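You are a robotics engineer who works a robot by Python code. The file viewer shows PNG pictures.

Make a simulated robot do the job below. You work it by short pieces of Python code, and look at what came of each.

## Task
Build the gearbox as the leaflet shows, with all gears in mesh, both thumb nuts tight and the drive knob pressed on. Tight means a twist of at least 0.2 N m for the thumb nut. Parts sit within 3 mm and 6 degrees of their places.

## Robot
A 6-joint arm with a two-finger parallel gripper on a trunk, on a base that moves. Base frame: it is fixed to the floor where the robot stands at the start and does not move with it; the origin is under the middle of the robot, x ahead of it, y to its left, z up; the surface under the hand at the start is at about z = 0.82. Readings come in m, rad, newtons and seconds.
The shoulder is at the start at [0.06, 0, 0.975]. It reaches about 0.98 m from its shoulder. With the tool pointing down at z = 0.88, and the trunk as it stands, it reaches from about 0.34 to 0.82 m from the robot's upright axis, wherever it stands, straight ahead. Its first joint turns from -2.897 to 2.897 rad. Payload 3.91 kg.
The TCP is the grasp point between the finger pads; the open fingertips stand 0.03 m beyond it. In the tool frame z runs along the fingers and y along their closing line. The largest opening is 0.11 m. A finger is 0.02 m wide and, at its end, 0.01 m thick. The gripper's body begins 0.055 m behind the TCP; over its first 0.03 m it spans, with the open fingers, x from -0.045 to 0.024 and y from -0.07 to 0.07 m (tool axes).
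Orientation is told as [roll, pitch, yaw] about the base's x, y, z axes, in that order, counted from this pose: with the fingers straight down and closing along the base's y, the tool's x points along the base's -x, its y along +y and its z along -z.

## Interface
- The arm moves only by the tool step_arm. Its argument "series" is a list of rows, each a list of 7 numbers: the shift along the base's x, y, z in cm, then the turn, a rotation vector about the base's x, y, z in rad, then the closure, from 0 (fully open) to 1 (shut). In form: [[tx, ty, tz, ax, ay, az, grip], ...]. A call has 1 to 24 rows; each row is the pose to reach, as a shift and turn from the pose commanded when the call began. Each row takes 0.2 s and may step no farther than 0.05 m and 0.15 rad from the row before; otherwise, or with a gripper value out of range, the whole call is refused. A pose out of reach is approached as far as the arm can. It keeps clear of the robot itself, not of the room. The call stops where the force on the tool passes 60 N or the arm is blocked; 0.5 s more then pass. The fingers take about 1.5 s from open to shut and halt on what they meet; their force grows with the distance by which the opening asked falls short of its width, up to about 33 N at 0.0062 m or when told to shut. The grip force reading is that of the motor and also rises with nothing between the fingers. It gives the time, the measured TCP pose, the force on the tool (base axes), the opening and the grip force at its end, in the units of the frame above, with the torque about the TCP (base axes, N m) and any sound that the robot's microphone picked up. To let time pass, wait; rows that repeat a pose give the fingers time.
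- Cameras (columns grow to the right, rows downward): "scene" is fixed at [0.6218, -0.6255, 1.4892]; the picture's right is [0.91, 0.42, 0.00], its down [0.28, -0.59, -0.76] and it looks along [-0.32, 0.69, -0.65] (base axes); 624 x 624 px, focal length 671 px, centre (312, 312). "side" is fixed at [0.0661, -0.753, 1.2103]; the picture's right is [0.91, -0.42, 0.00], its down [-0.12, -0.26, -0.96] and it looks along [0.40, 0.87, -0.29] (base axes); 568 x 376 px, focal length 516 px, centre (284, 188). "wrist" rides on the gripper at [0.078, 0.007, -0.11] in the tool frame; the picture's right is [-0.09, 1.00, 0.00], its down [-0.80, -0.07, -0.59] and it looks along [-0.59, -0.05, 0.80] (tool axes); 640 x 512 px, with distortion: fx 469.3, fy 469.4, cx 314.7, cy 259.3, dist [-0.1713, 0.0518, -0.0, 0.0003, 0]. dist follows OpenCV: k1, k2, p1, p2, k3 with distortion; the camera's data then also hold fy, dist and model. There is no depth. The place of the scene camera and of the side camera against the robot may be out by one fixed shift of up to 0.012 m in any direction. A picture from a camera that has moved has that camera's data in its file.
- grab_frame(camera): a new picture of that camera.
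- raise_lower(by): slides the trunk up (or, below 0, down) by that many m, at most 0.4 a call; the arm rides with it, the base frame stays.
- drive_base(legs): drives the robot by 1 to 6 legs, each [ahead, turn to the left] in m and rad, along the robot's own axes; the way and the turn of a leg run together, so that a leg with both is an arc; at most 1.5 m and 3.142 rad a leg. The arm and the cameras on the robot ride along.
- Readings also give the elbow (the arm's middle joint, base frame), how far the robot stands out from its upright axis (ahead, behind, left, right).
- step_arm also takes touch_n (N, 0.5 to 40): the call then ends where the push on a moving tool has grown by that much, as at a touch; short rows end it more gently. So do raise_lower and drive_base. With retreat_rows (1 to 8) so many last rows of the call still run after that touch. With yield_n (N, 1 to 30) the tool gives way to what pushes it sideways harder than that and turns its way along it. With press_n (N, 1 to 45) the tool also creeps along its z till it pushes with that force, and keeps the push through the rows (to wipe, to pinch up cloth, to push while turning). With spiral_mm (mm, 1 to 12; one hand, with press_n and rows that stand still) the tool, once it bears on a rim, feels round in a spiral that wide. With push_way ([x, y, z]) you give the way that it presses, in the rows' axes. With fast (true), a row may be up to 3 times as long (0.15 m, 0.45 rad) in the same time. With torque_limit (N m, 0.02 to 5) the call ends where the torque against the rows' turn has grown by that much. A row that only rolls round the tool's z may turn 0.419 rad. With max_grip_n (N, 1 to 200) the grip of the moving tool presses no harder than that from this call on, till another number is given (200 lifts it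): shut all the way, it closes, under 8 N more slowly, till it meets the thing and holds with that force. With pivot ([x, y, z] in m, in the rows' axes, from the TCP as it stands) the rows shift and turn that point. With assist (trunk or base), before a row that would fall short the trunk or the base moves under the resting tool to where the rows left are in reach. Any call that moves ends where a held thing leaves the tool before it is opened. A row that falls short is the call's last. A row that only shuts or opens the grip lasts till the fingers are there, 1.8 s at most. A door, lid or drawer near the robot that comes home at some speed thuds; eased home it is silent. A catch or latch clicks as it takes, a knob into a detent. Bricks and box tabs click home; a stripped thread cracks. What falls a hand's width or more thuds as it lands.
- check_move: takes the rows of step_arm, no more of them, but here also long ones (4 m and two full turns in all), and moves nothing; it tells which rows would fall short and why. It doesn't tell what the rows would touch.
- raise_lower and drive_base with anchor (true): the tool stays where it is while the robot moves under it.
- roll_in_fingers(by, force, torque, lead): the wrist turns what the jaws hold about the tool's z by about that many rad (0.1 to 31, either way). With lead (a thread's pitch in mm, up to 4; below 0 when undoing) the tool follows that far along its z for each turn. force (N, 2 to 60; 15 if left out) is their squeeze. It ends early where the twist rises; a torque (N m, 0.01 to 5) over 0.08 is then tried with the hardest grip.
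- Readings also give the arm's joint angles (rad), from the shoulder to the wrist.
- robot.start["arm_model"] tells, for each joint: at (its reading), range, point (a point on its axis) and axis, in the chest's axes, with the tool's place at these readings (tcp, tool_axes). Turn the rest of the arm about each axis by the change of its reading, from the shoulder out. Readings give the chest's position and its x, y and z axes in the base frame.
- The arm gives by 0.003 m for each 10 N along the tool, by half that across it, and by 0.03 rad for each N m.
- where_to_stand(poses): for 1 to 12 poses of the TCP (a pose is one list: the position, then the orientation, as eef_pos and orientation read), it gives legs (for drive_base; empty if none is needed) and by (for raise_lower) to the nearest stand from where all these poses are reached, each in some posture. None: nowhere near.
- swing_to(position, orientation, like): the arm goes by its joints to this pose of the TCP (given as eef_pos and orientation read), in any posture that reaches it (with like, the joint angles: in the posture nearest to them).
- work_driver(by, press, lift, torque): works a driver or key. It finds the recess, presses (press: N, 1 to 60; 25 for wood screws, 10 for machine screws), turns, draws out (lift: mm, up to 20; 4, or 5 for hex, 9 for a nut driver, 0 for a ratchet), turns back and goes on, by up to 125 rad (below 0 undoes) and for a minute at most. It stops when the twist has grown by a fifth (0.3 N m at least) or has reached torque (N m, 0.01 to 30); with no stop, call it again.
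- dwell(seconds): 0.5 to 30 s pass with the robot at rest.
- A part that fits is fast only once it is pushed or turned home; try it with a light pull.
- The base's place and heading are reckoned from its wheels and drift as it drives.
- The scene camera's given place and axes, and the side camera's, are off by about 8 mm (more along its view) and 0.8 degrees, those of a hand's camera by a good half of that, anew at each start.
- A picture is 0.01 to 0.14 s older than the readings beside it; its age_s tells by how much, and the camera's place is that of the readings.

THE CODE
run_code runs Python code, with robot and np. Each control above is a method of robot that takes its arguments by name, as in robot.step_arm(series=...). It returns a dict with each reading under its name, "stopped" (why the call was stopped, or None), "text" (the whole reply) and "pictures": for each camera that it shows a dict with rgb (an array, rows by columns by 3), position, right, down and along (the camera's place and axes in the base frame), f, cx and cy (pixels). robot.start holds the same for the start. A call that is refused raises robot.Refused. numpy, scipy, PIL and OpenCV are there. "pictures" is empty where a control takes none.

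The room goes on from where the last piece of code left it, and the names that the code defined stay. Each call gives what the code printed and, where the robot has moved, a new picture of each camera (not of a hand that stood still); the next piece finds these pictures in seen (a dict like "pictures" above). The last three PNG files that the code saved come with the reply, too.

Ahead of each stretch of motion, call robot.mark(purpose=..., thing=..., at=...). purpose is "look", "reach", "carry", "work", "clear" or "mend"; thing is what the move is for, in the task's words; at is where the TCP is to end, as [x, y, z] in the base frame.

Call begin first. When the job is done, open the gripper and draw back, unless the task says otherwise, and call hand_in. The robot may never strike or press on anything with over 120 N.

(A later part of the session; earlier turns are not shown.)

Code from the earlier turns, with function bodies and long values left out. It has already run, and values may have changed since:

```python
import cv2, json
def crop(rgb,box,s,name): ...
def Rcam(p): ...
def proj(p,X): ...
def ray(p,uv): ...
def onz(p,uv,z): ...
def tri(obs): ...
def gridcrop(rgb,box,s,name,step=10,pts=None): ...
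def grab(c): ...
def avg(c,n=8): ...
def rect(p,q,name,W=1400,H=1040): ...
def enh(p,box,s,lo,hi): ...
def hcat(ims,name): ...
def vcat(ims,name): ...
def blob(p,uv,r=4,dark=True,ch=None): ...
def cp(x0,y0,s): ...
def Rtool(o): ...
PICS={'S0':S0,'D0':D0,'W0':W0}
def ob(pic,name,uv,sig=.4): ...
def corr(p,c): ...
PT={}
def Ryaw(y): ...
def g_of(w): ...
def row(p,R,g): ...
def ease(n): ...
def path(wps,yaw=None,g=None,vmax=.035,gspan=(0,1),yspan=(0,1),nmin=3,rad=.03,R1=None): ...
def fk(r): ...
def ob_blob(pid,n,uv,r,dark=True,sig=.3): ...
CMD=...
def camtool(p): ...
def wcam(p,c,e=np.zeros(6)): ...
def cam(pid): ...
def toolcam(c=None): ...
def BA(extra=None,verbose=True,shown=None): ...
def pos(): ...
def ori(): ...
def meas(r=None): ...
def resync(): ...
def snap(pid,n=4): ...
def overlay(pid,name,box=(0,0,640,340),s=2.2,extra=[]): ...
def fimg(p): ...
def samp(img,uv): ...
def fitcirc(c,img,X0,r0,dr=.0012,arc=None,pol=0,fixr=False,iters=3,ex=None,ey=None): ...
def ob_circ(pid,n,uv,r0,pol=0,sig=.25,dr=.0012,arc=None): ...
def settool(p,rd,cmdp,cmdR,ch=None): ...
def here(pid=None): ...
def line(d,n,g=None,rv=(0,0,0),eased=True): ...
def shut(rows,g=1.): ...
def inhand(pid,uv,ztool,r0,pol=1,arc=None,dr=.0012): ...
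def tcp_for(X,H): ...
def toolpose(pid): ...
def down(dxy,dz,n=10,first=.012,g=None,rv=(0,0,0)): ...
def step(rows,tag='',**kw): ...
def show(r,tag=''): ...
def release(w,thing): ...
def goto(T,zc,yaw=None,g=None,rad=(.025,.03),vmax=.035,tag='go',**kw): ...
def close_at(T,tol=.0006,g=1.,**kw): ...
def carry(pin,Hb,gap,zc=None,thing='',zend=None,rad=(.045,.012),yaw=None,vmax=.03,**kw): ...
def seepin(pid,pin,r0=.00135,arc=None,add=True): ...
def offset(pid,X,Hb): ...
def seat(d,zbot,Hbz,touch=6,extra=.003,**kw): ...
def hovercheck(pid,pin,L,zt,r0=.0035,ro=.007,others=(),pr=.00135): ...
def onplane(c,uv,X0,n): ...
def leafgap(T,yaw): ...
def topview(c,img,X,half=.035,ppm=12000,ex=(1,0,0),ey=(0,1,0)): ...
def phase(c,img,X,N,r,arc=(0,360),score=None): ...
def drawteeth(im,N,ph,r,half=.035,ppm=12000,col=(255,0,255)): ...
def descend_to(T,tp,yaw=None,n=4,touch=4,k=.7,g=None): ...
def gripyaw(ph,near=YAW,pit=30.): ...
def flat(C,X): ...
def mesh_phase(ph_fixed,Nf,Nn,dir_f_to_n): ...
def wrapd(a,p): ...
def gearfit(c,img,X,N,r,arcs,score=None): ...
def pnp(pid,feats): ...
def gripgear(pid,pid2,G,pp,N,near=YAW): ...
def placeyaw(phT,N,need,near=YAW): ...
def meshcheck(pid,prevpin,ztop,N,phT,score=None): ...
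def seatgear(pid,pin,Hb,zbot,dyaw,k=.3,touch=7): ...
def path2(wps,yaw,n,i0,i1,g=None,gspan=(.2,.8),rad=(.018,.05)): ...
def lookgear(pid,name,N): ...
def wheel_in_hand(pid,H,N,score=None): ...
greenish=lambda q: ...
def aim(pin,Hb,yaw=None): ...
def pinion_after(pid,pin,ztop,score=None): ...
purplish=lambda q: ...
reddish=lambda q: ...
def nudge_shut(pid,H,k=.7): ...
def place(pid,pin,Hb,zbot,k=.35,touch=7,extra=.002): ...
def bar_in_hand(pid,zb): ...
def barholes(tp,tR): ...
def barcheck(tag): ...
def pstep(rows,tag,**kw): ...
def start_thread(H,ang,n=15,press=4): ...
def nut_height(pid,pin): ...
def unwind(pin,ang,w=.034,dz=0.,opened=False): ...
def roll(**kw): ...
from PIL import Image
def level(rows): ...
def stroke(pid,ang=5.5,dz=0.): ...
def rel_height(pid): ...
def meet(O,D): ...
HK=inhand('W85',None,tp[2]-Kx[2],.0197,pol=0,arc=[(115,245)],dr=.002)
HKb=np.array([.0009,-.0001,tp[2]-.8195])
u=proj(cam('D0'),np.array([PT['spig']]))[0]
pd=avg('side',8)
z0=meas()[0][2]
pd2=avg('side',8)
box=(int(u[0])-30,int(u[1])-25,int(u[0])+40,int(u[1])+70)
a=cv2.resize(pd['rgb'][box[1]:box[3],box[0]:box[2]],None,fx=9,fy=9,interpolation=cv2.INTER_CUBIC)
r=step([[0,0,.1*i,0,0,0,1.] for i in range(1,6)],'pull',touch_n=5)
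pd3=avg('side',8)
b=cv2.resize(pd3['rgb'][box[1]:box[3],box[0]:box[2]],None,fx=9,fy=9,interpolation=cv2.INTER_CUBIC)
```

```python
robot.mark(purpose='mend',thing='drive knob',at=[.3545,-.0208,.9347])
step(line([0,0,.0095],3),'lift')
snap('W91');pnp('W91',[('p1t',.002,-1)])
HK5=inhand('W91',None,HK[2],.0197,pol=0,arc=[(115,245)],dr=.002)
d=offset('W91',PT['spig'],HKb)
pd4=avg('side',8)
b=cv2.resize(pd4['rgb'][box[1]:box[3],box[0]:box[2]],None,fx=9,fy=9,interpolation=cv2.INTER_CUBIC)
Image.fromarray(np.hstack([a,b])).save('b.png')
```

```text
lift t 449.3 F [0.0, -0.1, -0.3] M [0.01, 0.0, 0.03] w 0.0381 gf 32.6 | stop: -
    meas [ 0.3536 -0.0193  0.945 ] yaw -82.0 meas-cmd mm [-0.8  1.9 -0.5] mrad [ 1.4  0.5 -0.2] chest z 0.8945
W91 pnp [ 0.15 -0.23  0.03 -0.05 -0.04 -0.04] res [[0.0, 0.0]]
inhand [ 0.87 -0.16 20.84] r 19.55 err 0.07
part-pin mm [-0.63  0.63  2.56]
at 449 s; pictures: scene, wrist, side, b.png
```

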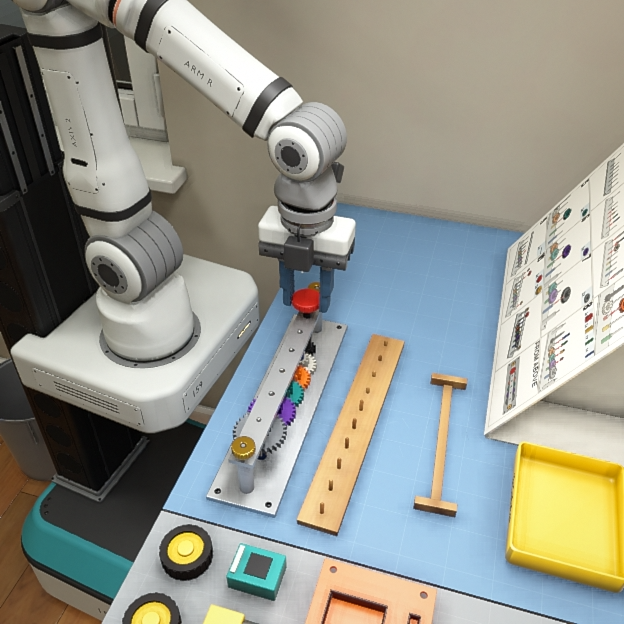

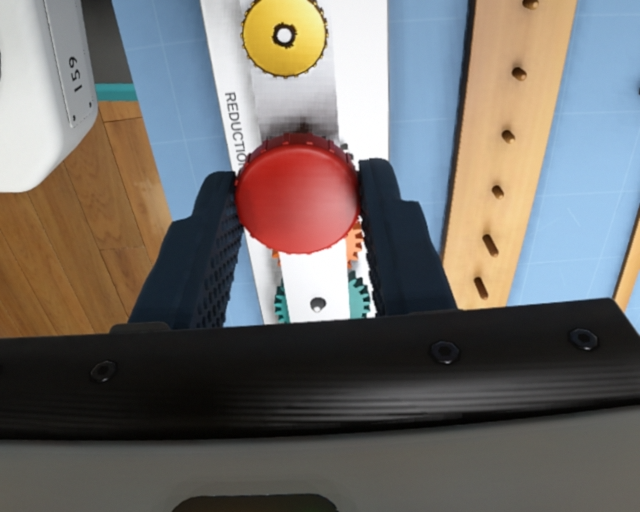

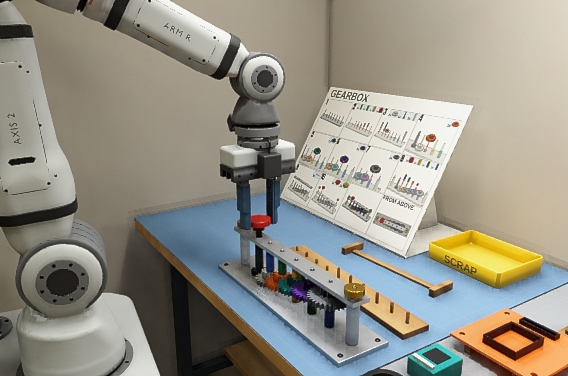

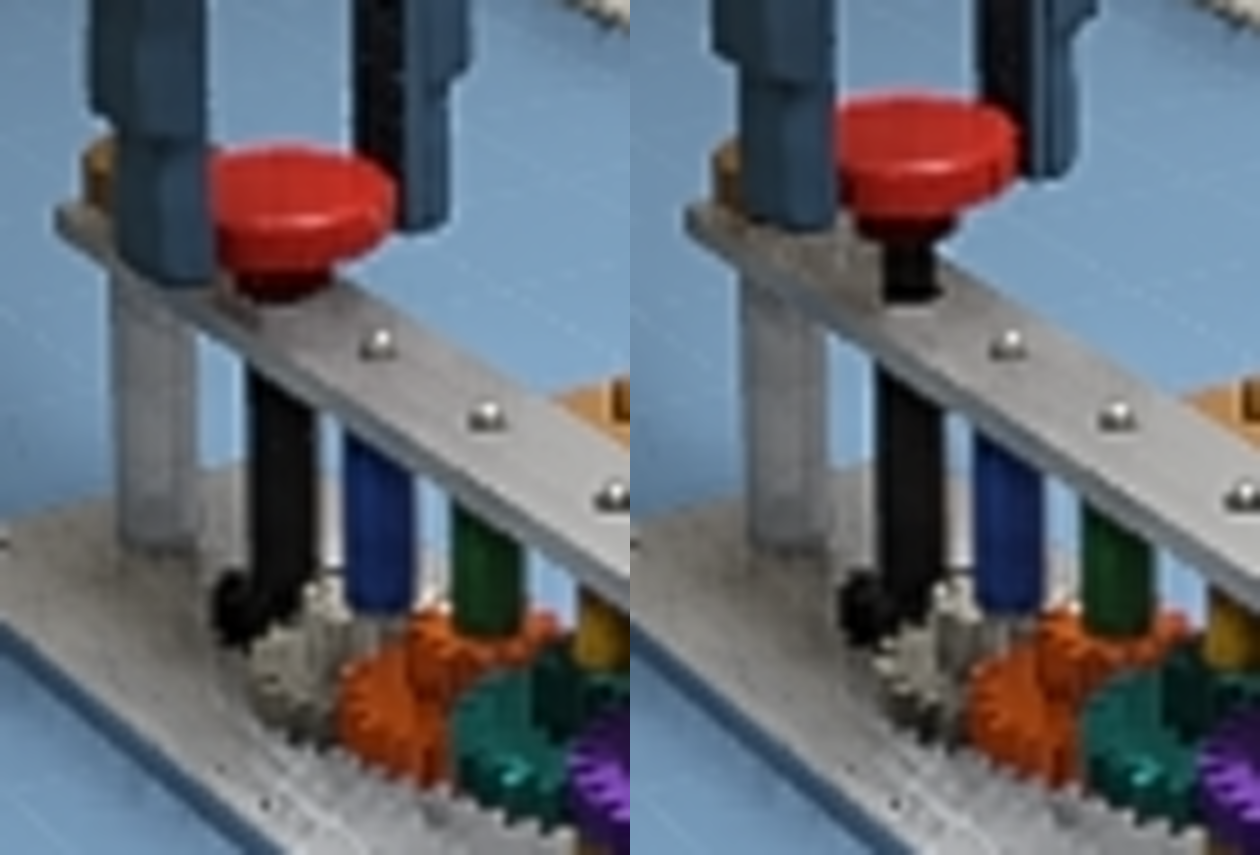

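```python
robot.mark(purpose='work',thing='drive knob',at=[.3545,-.0208,.9347])
rows=[[0,0,-z*100,0,0,0,1.] for z in [.002,.004,.006,.008,.010,.012,.0135,.015,.0165,.018,.0195]]
r=step(rows,'press',touch_n=16)
print(r['text'])
snap('W92');pnp('W92',[('p1t',.002,-1)])
HK6=inhand('W92',None,HK[2],.0197,pol=0,arc=[(115,245)],dr=.002)
d=offset('W92',PT['spig'],HKb)
pd5=avg('side',8)
b=cv2.resize(pd5['rgb'][box[1]:box[3],box[0]:box[2]],None,fx=9,fy=9,interpolation=cv2.INTER_CUBIC)
Image.fromarray(np.hstack([a,b])).save('b.png')
```

```text
press t 451.6 F [0.7, 0.5, 1.1] M [-0.03, -0.01, -0.04] w 0.0381 gf 33.2 | stop: stopped in row 9: the force on the tool changed by as much as was asked; the commanded pose now lies on the row's line, as far along as the tool got
    ['heard: snap']
    meas [ 0.3544 -0.0207  0.9349] yaw -82.1 meas-cmd mm [-0.   0.5  2.9] mrad [ 1.4 -0.7 -1. ] chest z 0.8943
time_s: 451.6
eef_pos: [0.3545, -0.0204, 0.9342]
orientation: [0.003, 0.0, -1.43]
contact_force: [0.7, 0.5, 1.1]
moment: [-0.03, -0.01, -0.04]
width: 0.0381
gripper_force: 33.2
joint angles: [0.072, -0.202, 0.0, 2.302, 0.002, 1.042, 1.36]
elbow: [0.0191, 0.0021, 1.2963]
joints allow a turn about the tool's z of: [1.571, -4.363]
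trunk travel left (down, up): [-0.32, 0.29]
robot x, y, heading: [-0.0007, -0.002, -0.0]
stands out: [0.413, 0.26, 0.263, 0.263]
chest position: [-0.0007, 0.0001, 0.8943]
chest axes: [[1.0, 0.0, 0.0], [0.0, 1.0, 0.0], [0.0, 0.0, 1.0]]
heard: snap
stopped in row 9: the force on the tool changed by as much as was asked; the commanded pose now lies on the row's line, as far along as the tool got
W92 pnp [-0.05  0.18 -0.03  0.02  0.01  0.01] res [[-0.0, -0.0]]
inhand [ 1.16 -0.16 20.84] r 19.82 err 0.11
part-pin mm [-0.01 -0.24 -7.8 ]
at 452 s; pictures: scene, wrist, side, b.png
```

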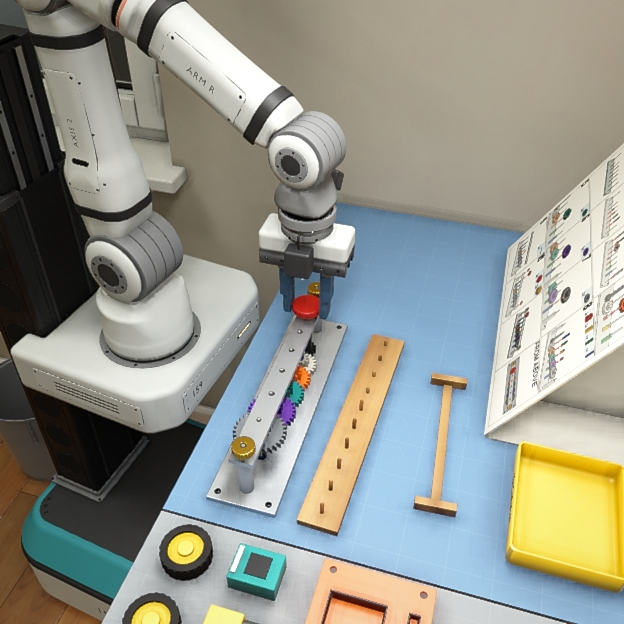

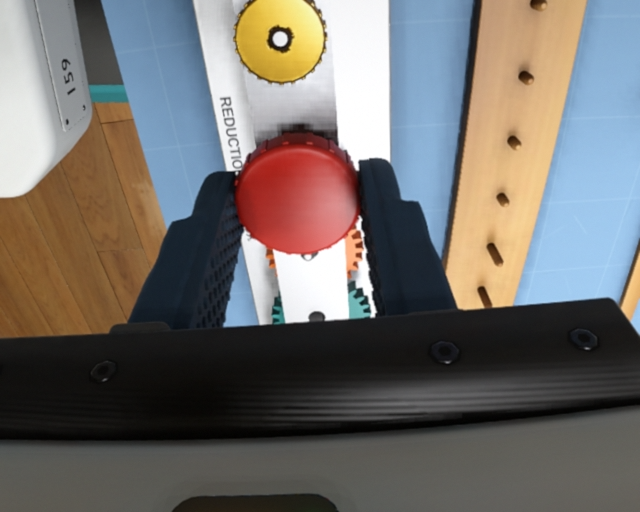

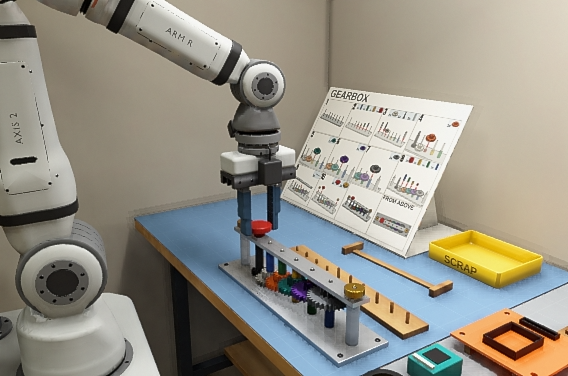

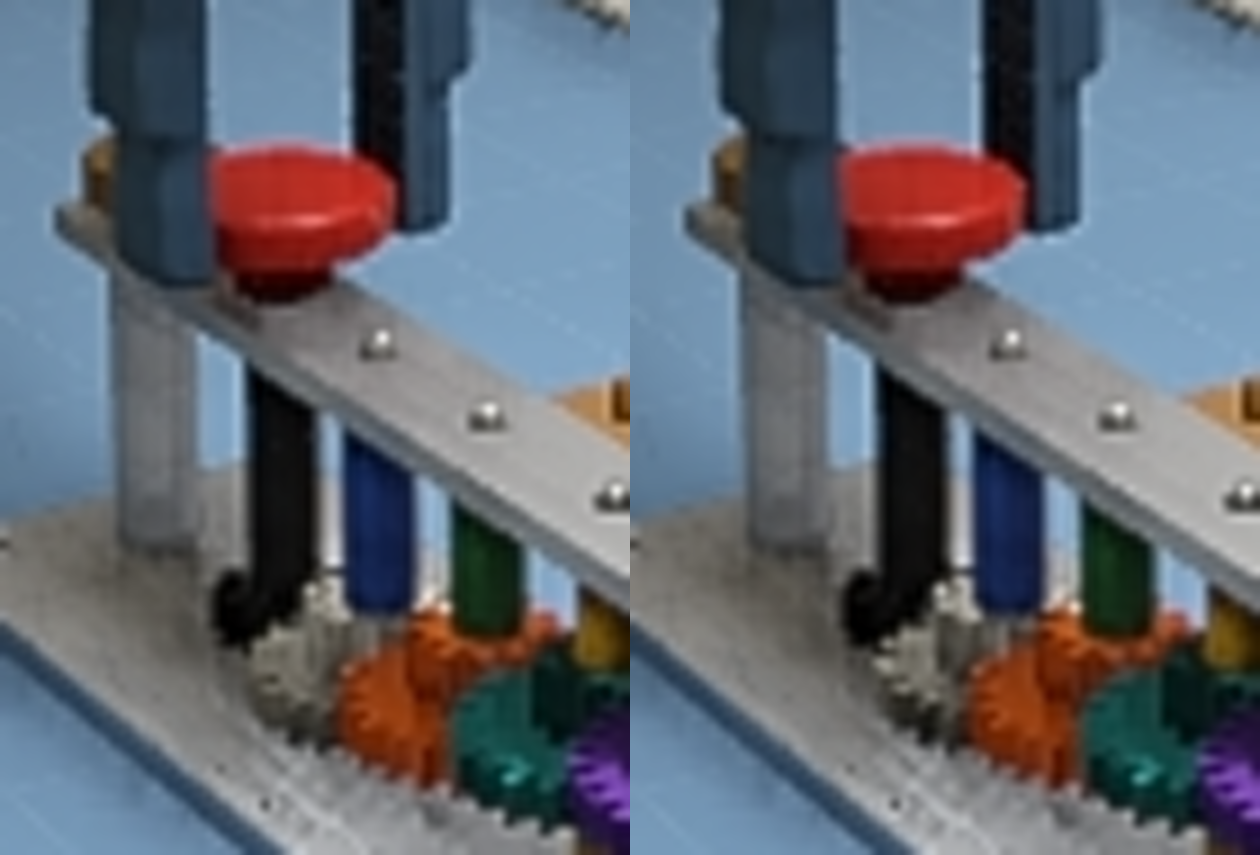

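```python
CMD['p']=meas()[0].copy();z0=CMD['p'][2]
r=step([[0,0,.025*i,0,0,0,1.] for i in range(1,15)],'pull',touch_n=3)
print(r['text']);print('rose mm',(meas()[0][2]-z0)*1000)
snap('W93');pnp('W93',[('p1t',.002,-1)])
d=offset('W93',PT['spig'],HKb)
pd6=avg('side',8)
b=cv2.resize(pd6['rgb'][box[1]:box[3],box[0]:box[2]],None,fx=9,fy=9,interpolation=cv2.INTER_CUBIC)
Image.fromarray(np.hstack([a,b])).save('b.png')
```

```text
pull t 452.8 F [-1.0, 0.2, -1.3] M [0.02, 0.02, 0.0] w 0.0381 gf 33.2 | stop: stopped in row 3: the force on the tool changed by as much as was asked; the commanded pose now lies on the row's line, as far along as the tool got
    meas [ 0.3541 -0.0207  0.9349] yaw -82.1 meas-cmd mm [-0.3  0.  -0.3] mrad [ 1.5  1.9 -1. ] chest z 0.8945
time_s: 452.8
eef_pos: [0.3544, -0.0204, 0.9346]
orientation: [0.001, 0.0, -1.43]
contact_force: [-1.0, 0.2, -1.3]
moment: [0.02, 0.02, 0.0]
width: 0.0381
gripper_force: 33.2
joint angles: [0.072, -0.201, 0.0, 2.302, 0.002, 1.044, 1.36]
elbow: [0.0191, 0.0021, 1.2963]
joints allow a turn about the tool's z of: [1.571, -4.363]
trunk travel left (down, up): [-0.32, 0.29]
robot x, y, heading: [-0.0007, -0.002, -0.0]
stands out: [0.413, 0.26, 0.263, 0.263]
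chest position: [-0.0007, 0.0001, 0.8945]
chest axes: [[1.0, 0.0, 0.0], [0.0, 1.0, 0.0], [0.0, 0.0, 1.0]]
stopped in row 3: the force on the tool changed by as much as was asked; the commanded pose now lies on the row's line, as far along as the tool got
rose mm -0.01637247319130619
W93 pnp [ 0.12  0.1  -0.03  0.01 -0.03 -0.05] res [[0.0, -0.0]]
part-pin mm [-0.13 -0.27 -7.41]
at 453 s; pictures: scene, wrist, side, b.png
```

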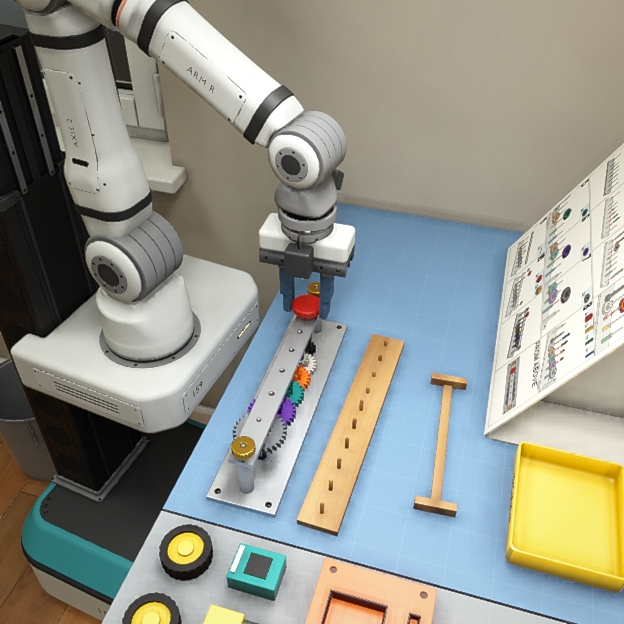

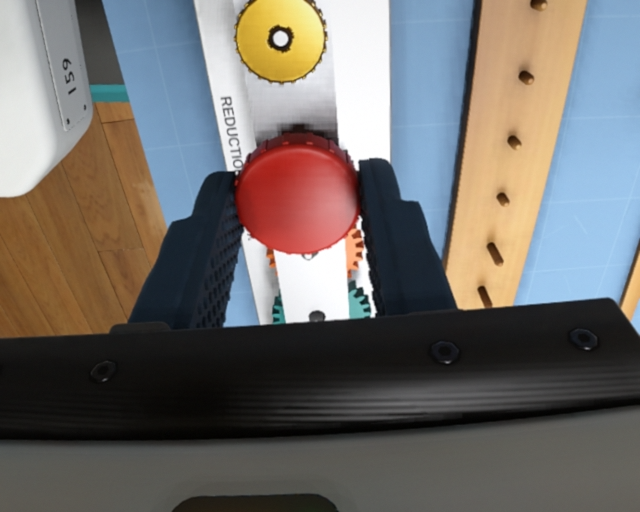

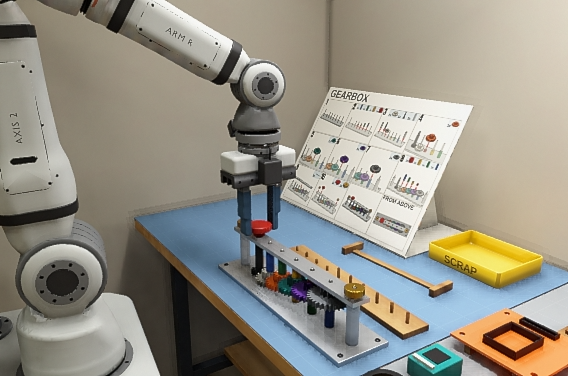

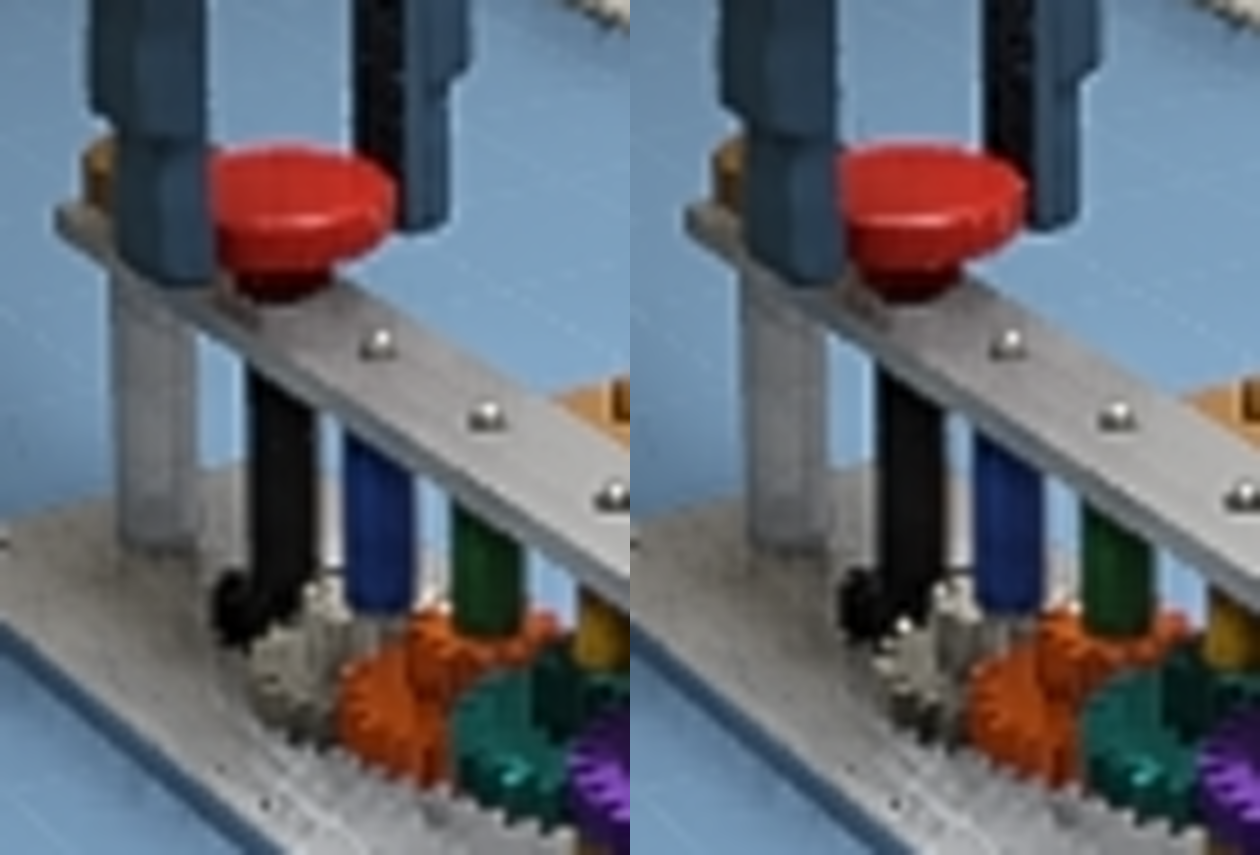

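```python
p=pos();T=[p[0]+.01,p[1]-.02,1.06]
robot.mark(purpose='clear',thing='drive knob',at=T)
step([[0,0,0,0,0,0,g_of(.056)]],'open')
r=step(path([[p[0],p[1],.99],T],g=0.,gspan=(.15,1),rad=.03,vmax=.03),'up')
print(r['text'])
snap('W94')
ps=avg('scene',8);pd=avg('side',8)
Image.fromarray(cv2.resize(pd['rgb'][205:365,205:405],None,fx=6.5,fy=6.5,interpolation=cv2.INTER_CUBIC)).save('d.png')
Image.fromarray(cv2.resize(ps['rgb'][270:530,190:390],None,fx=5,fy=5,interpolation=cv2.INTER_CUBIC)).save('s.png')
Image.fromarray(cv2.resize(PICS['W94']['rgb'][0:340,140:500],None,fx=3.3,fy=3.3,interpolation=cv2.INTER_CUBIC)).save('w.png')
```

```text
open t 453.6 F [-0.6, -0.7, -0.6] M [-0.03, -0.01, 0.0] w 0.0569 gf 0.1 | stop: -
    ['mean force: [-0.01, 0.2, -0.51]']
    meas [ 0.3542 -0.0207  0.9349] yaw -82.1 meas-cmd mm [-0.2  0.  -0.3] mrad [ 1.5  1.9 -1. ] chest z 0.8945
up t 455.2 F [-0.3, -0.2, 0.3] M [0.02, 0.01, -0.03] w 0.1102 gf 0.1 | stop: -
    meas [ 0.3649 -0.0395  1.06  ] yaw -82.0 meas-cmd mm [ 0.5  1.2 -0. ] mrad [9.5 0.3 0.8] chest z 0.8945
time_s: 455.2
eef_pos: [0.3645, -0.0398, 1.0593]
orientation: [0.003, 0.01, -1.43]
contact_force: [-0.3, -0.2, 0.3]
moment: [0.02, 0.01, -0.03]
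width: 0.1102
gripper_force: 0.1
joint angles: [0.134, -0.251, 0.0, 1.995, 0.009, 1.4, 1.295]
elbow: [-0.0053, 0.0072, 1.2876]
joints allow a turn about the tool's z of: [1.571, -4.189]
trunk travel left (down, up): [-0.32, 0.29]
robot x, y, heading: [-0.0007, -0.002, -0.0]
stands out: [0.436, 0.26, 0.263, 0.263]
chest position: [-0.0007, 0.0001, 0.8945]
chest axes: [[1.0, 0.0001, 0.0], [-0.0001, 1.0, 0.0], [0.0, 0.0, 1.0]]
at 455 s; pictures: scene, wrist, side, d.png, s.png, w.png
```

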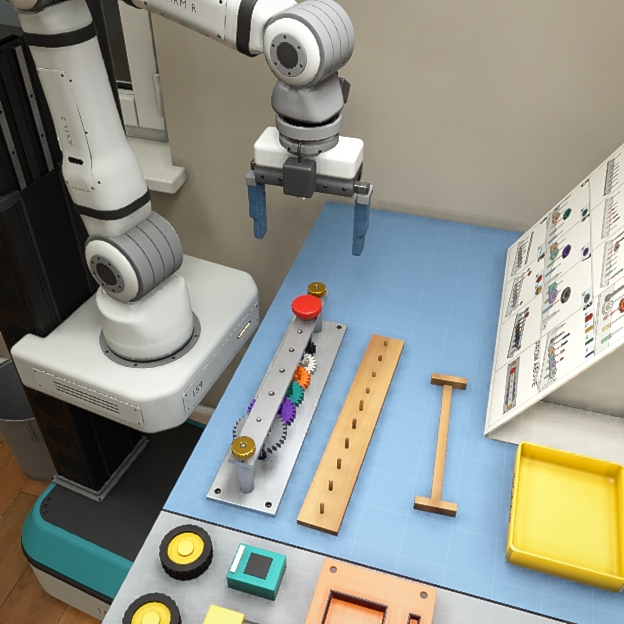

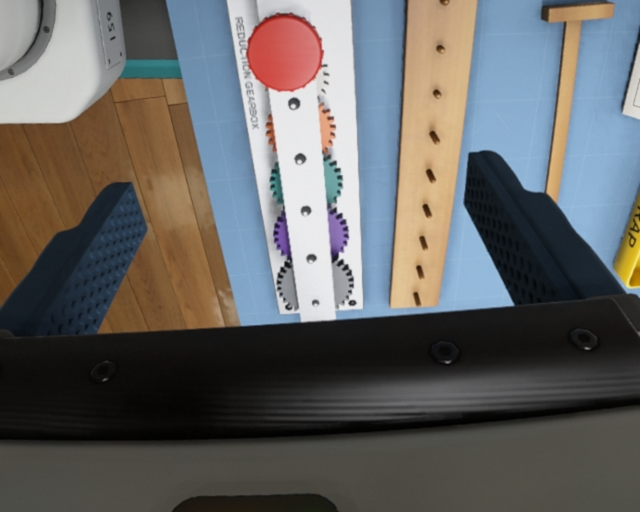

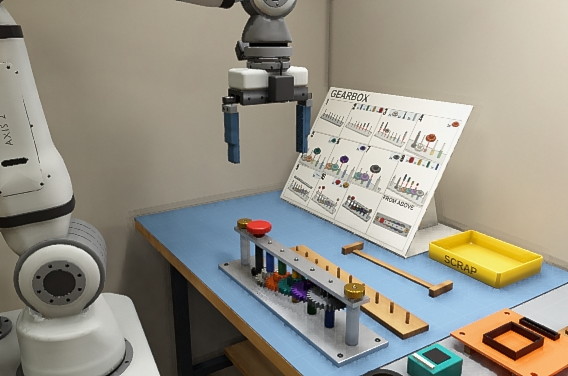

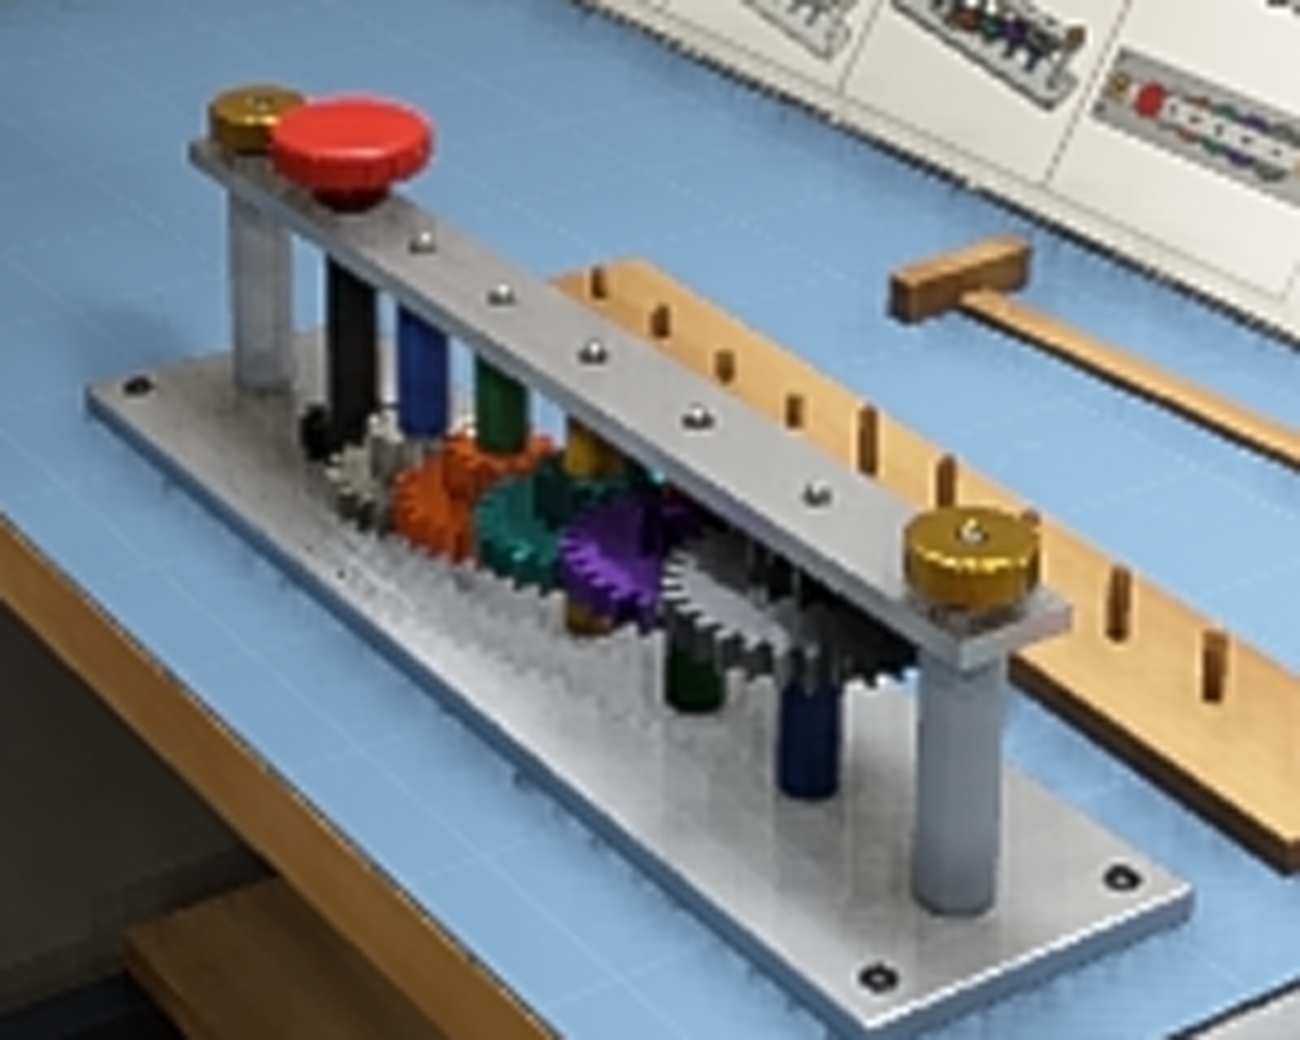

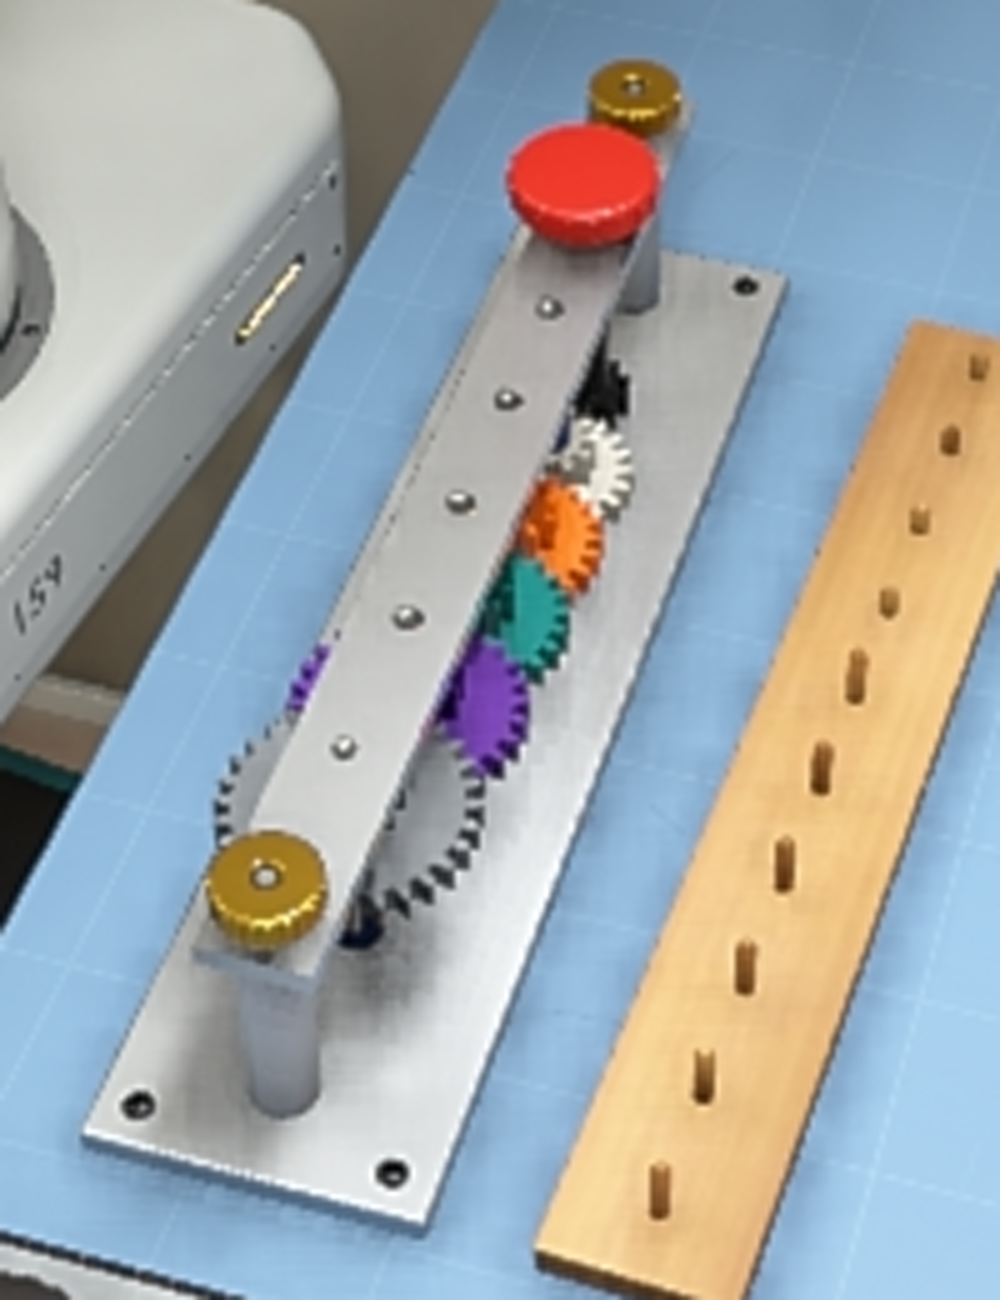

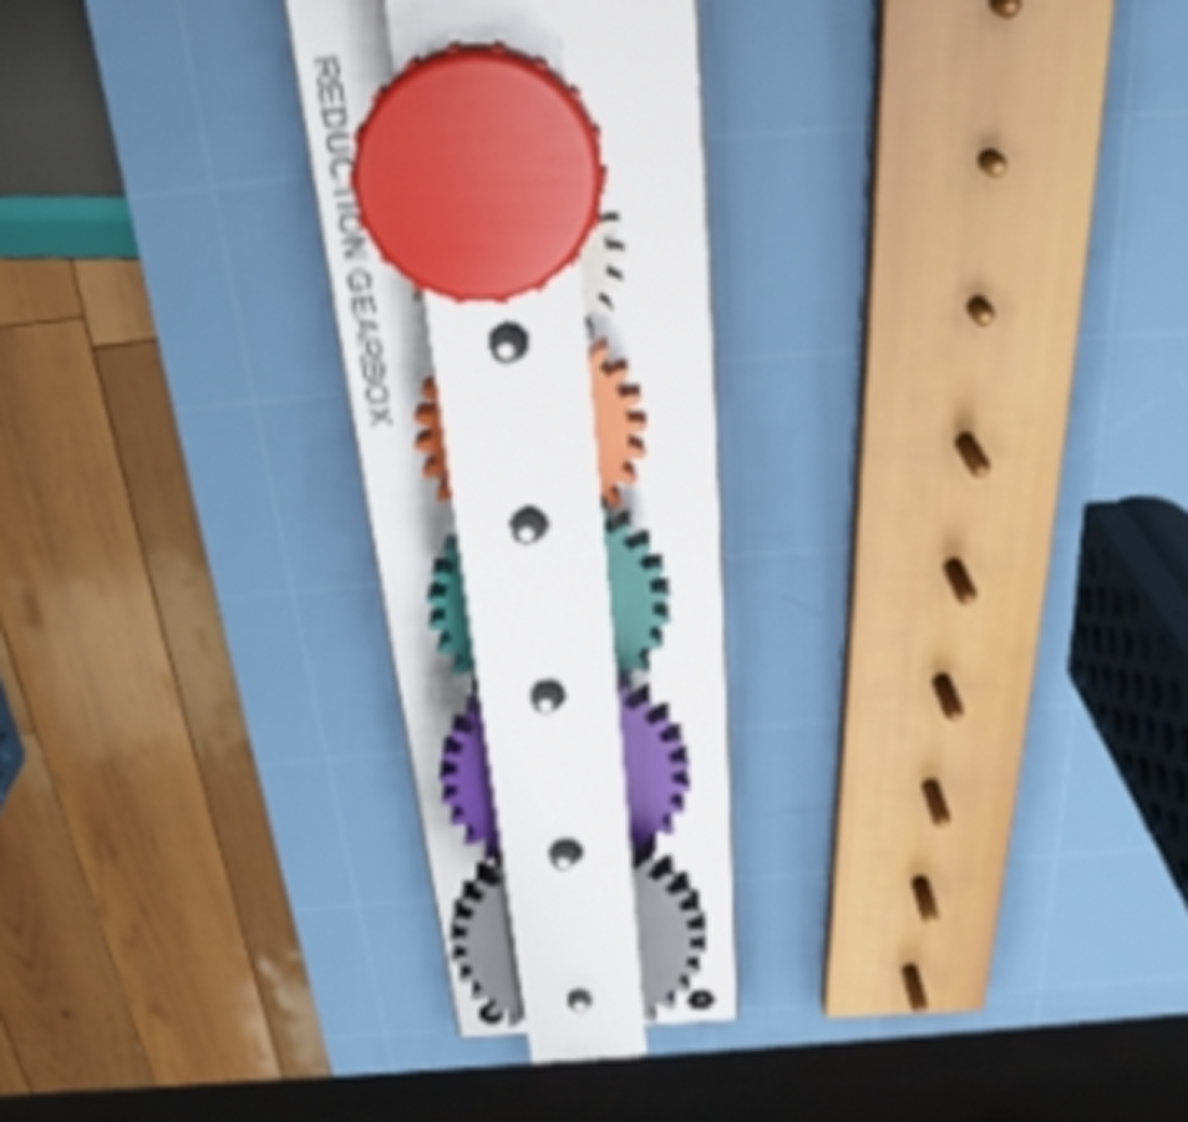

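```python
def redrow(p):
    im=p['rgb'][214:242,254:270].astype(float);w=np.clip(im[...,0]-1.6*im[...,1:].max(2),0,None);return (w.sum(1)*np.arange(214,242)).sum()/w.sum()
print('knob row: snapped',redrow(pd5),'pulled',redrow(pd6),'popped',redrow(pd3),'now',redrow(pd))
Image.fromarray(np.hstack([PICS['S0']['rgb'],ps['rgb']])).save('s.png')
Image.fromarray(np.vstack([PICS['D0']['rgb'],pd['rgb']])).resize((852,1128)).save('d.png')
```

```text
knob row: snapped 226.8545347899406 pulled 226.57151670513653 popped 226.3066989591924 now 226.8515046423539
at 455 s; pictures: s.png, d.png
```

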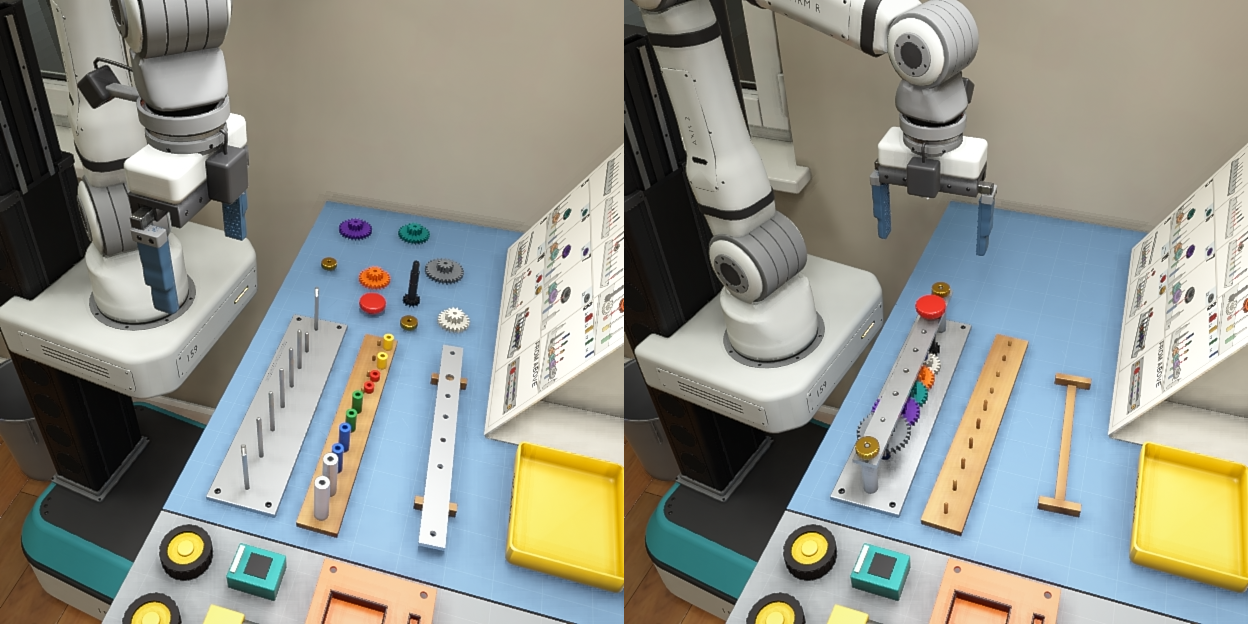

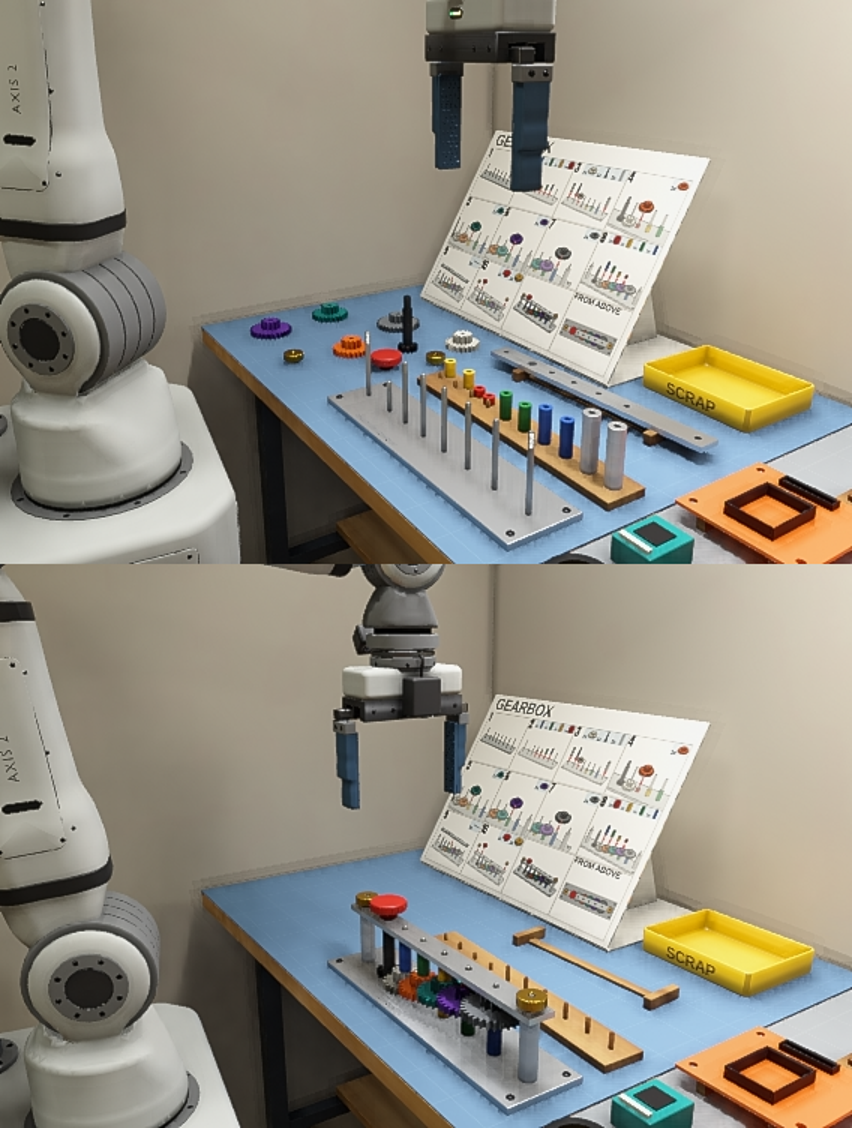

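Request:
hand_in()

```text
Handed in.
```

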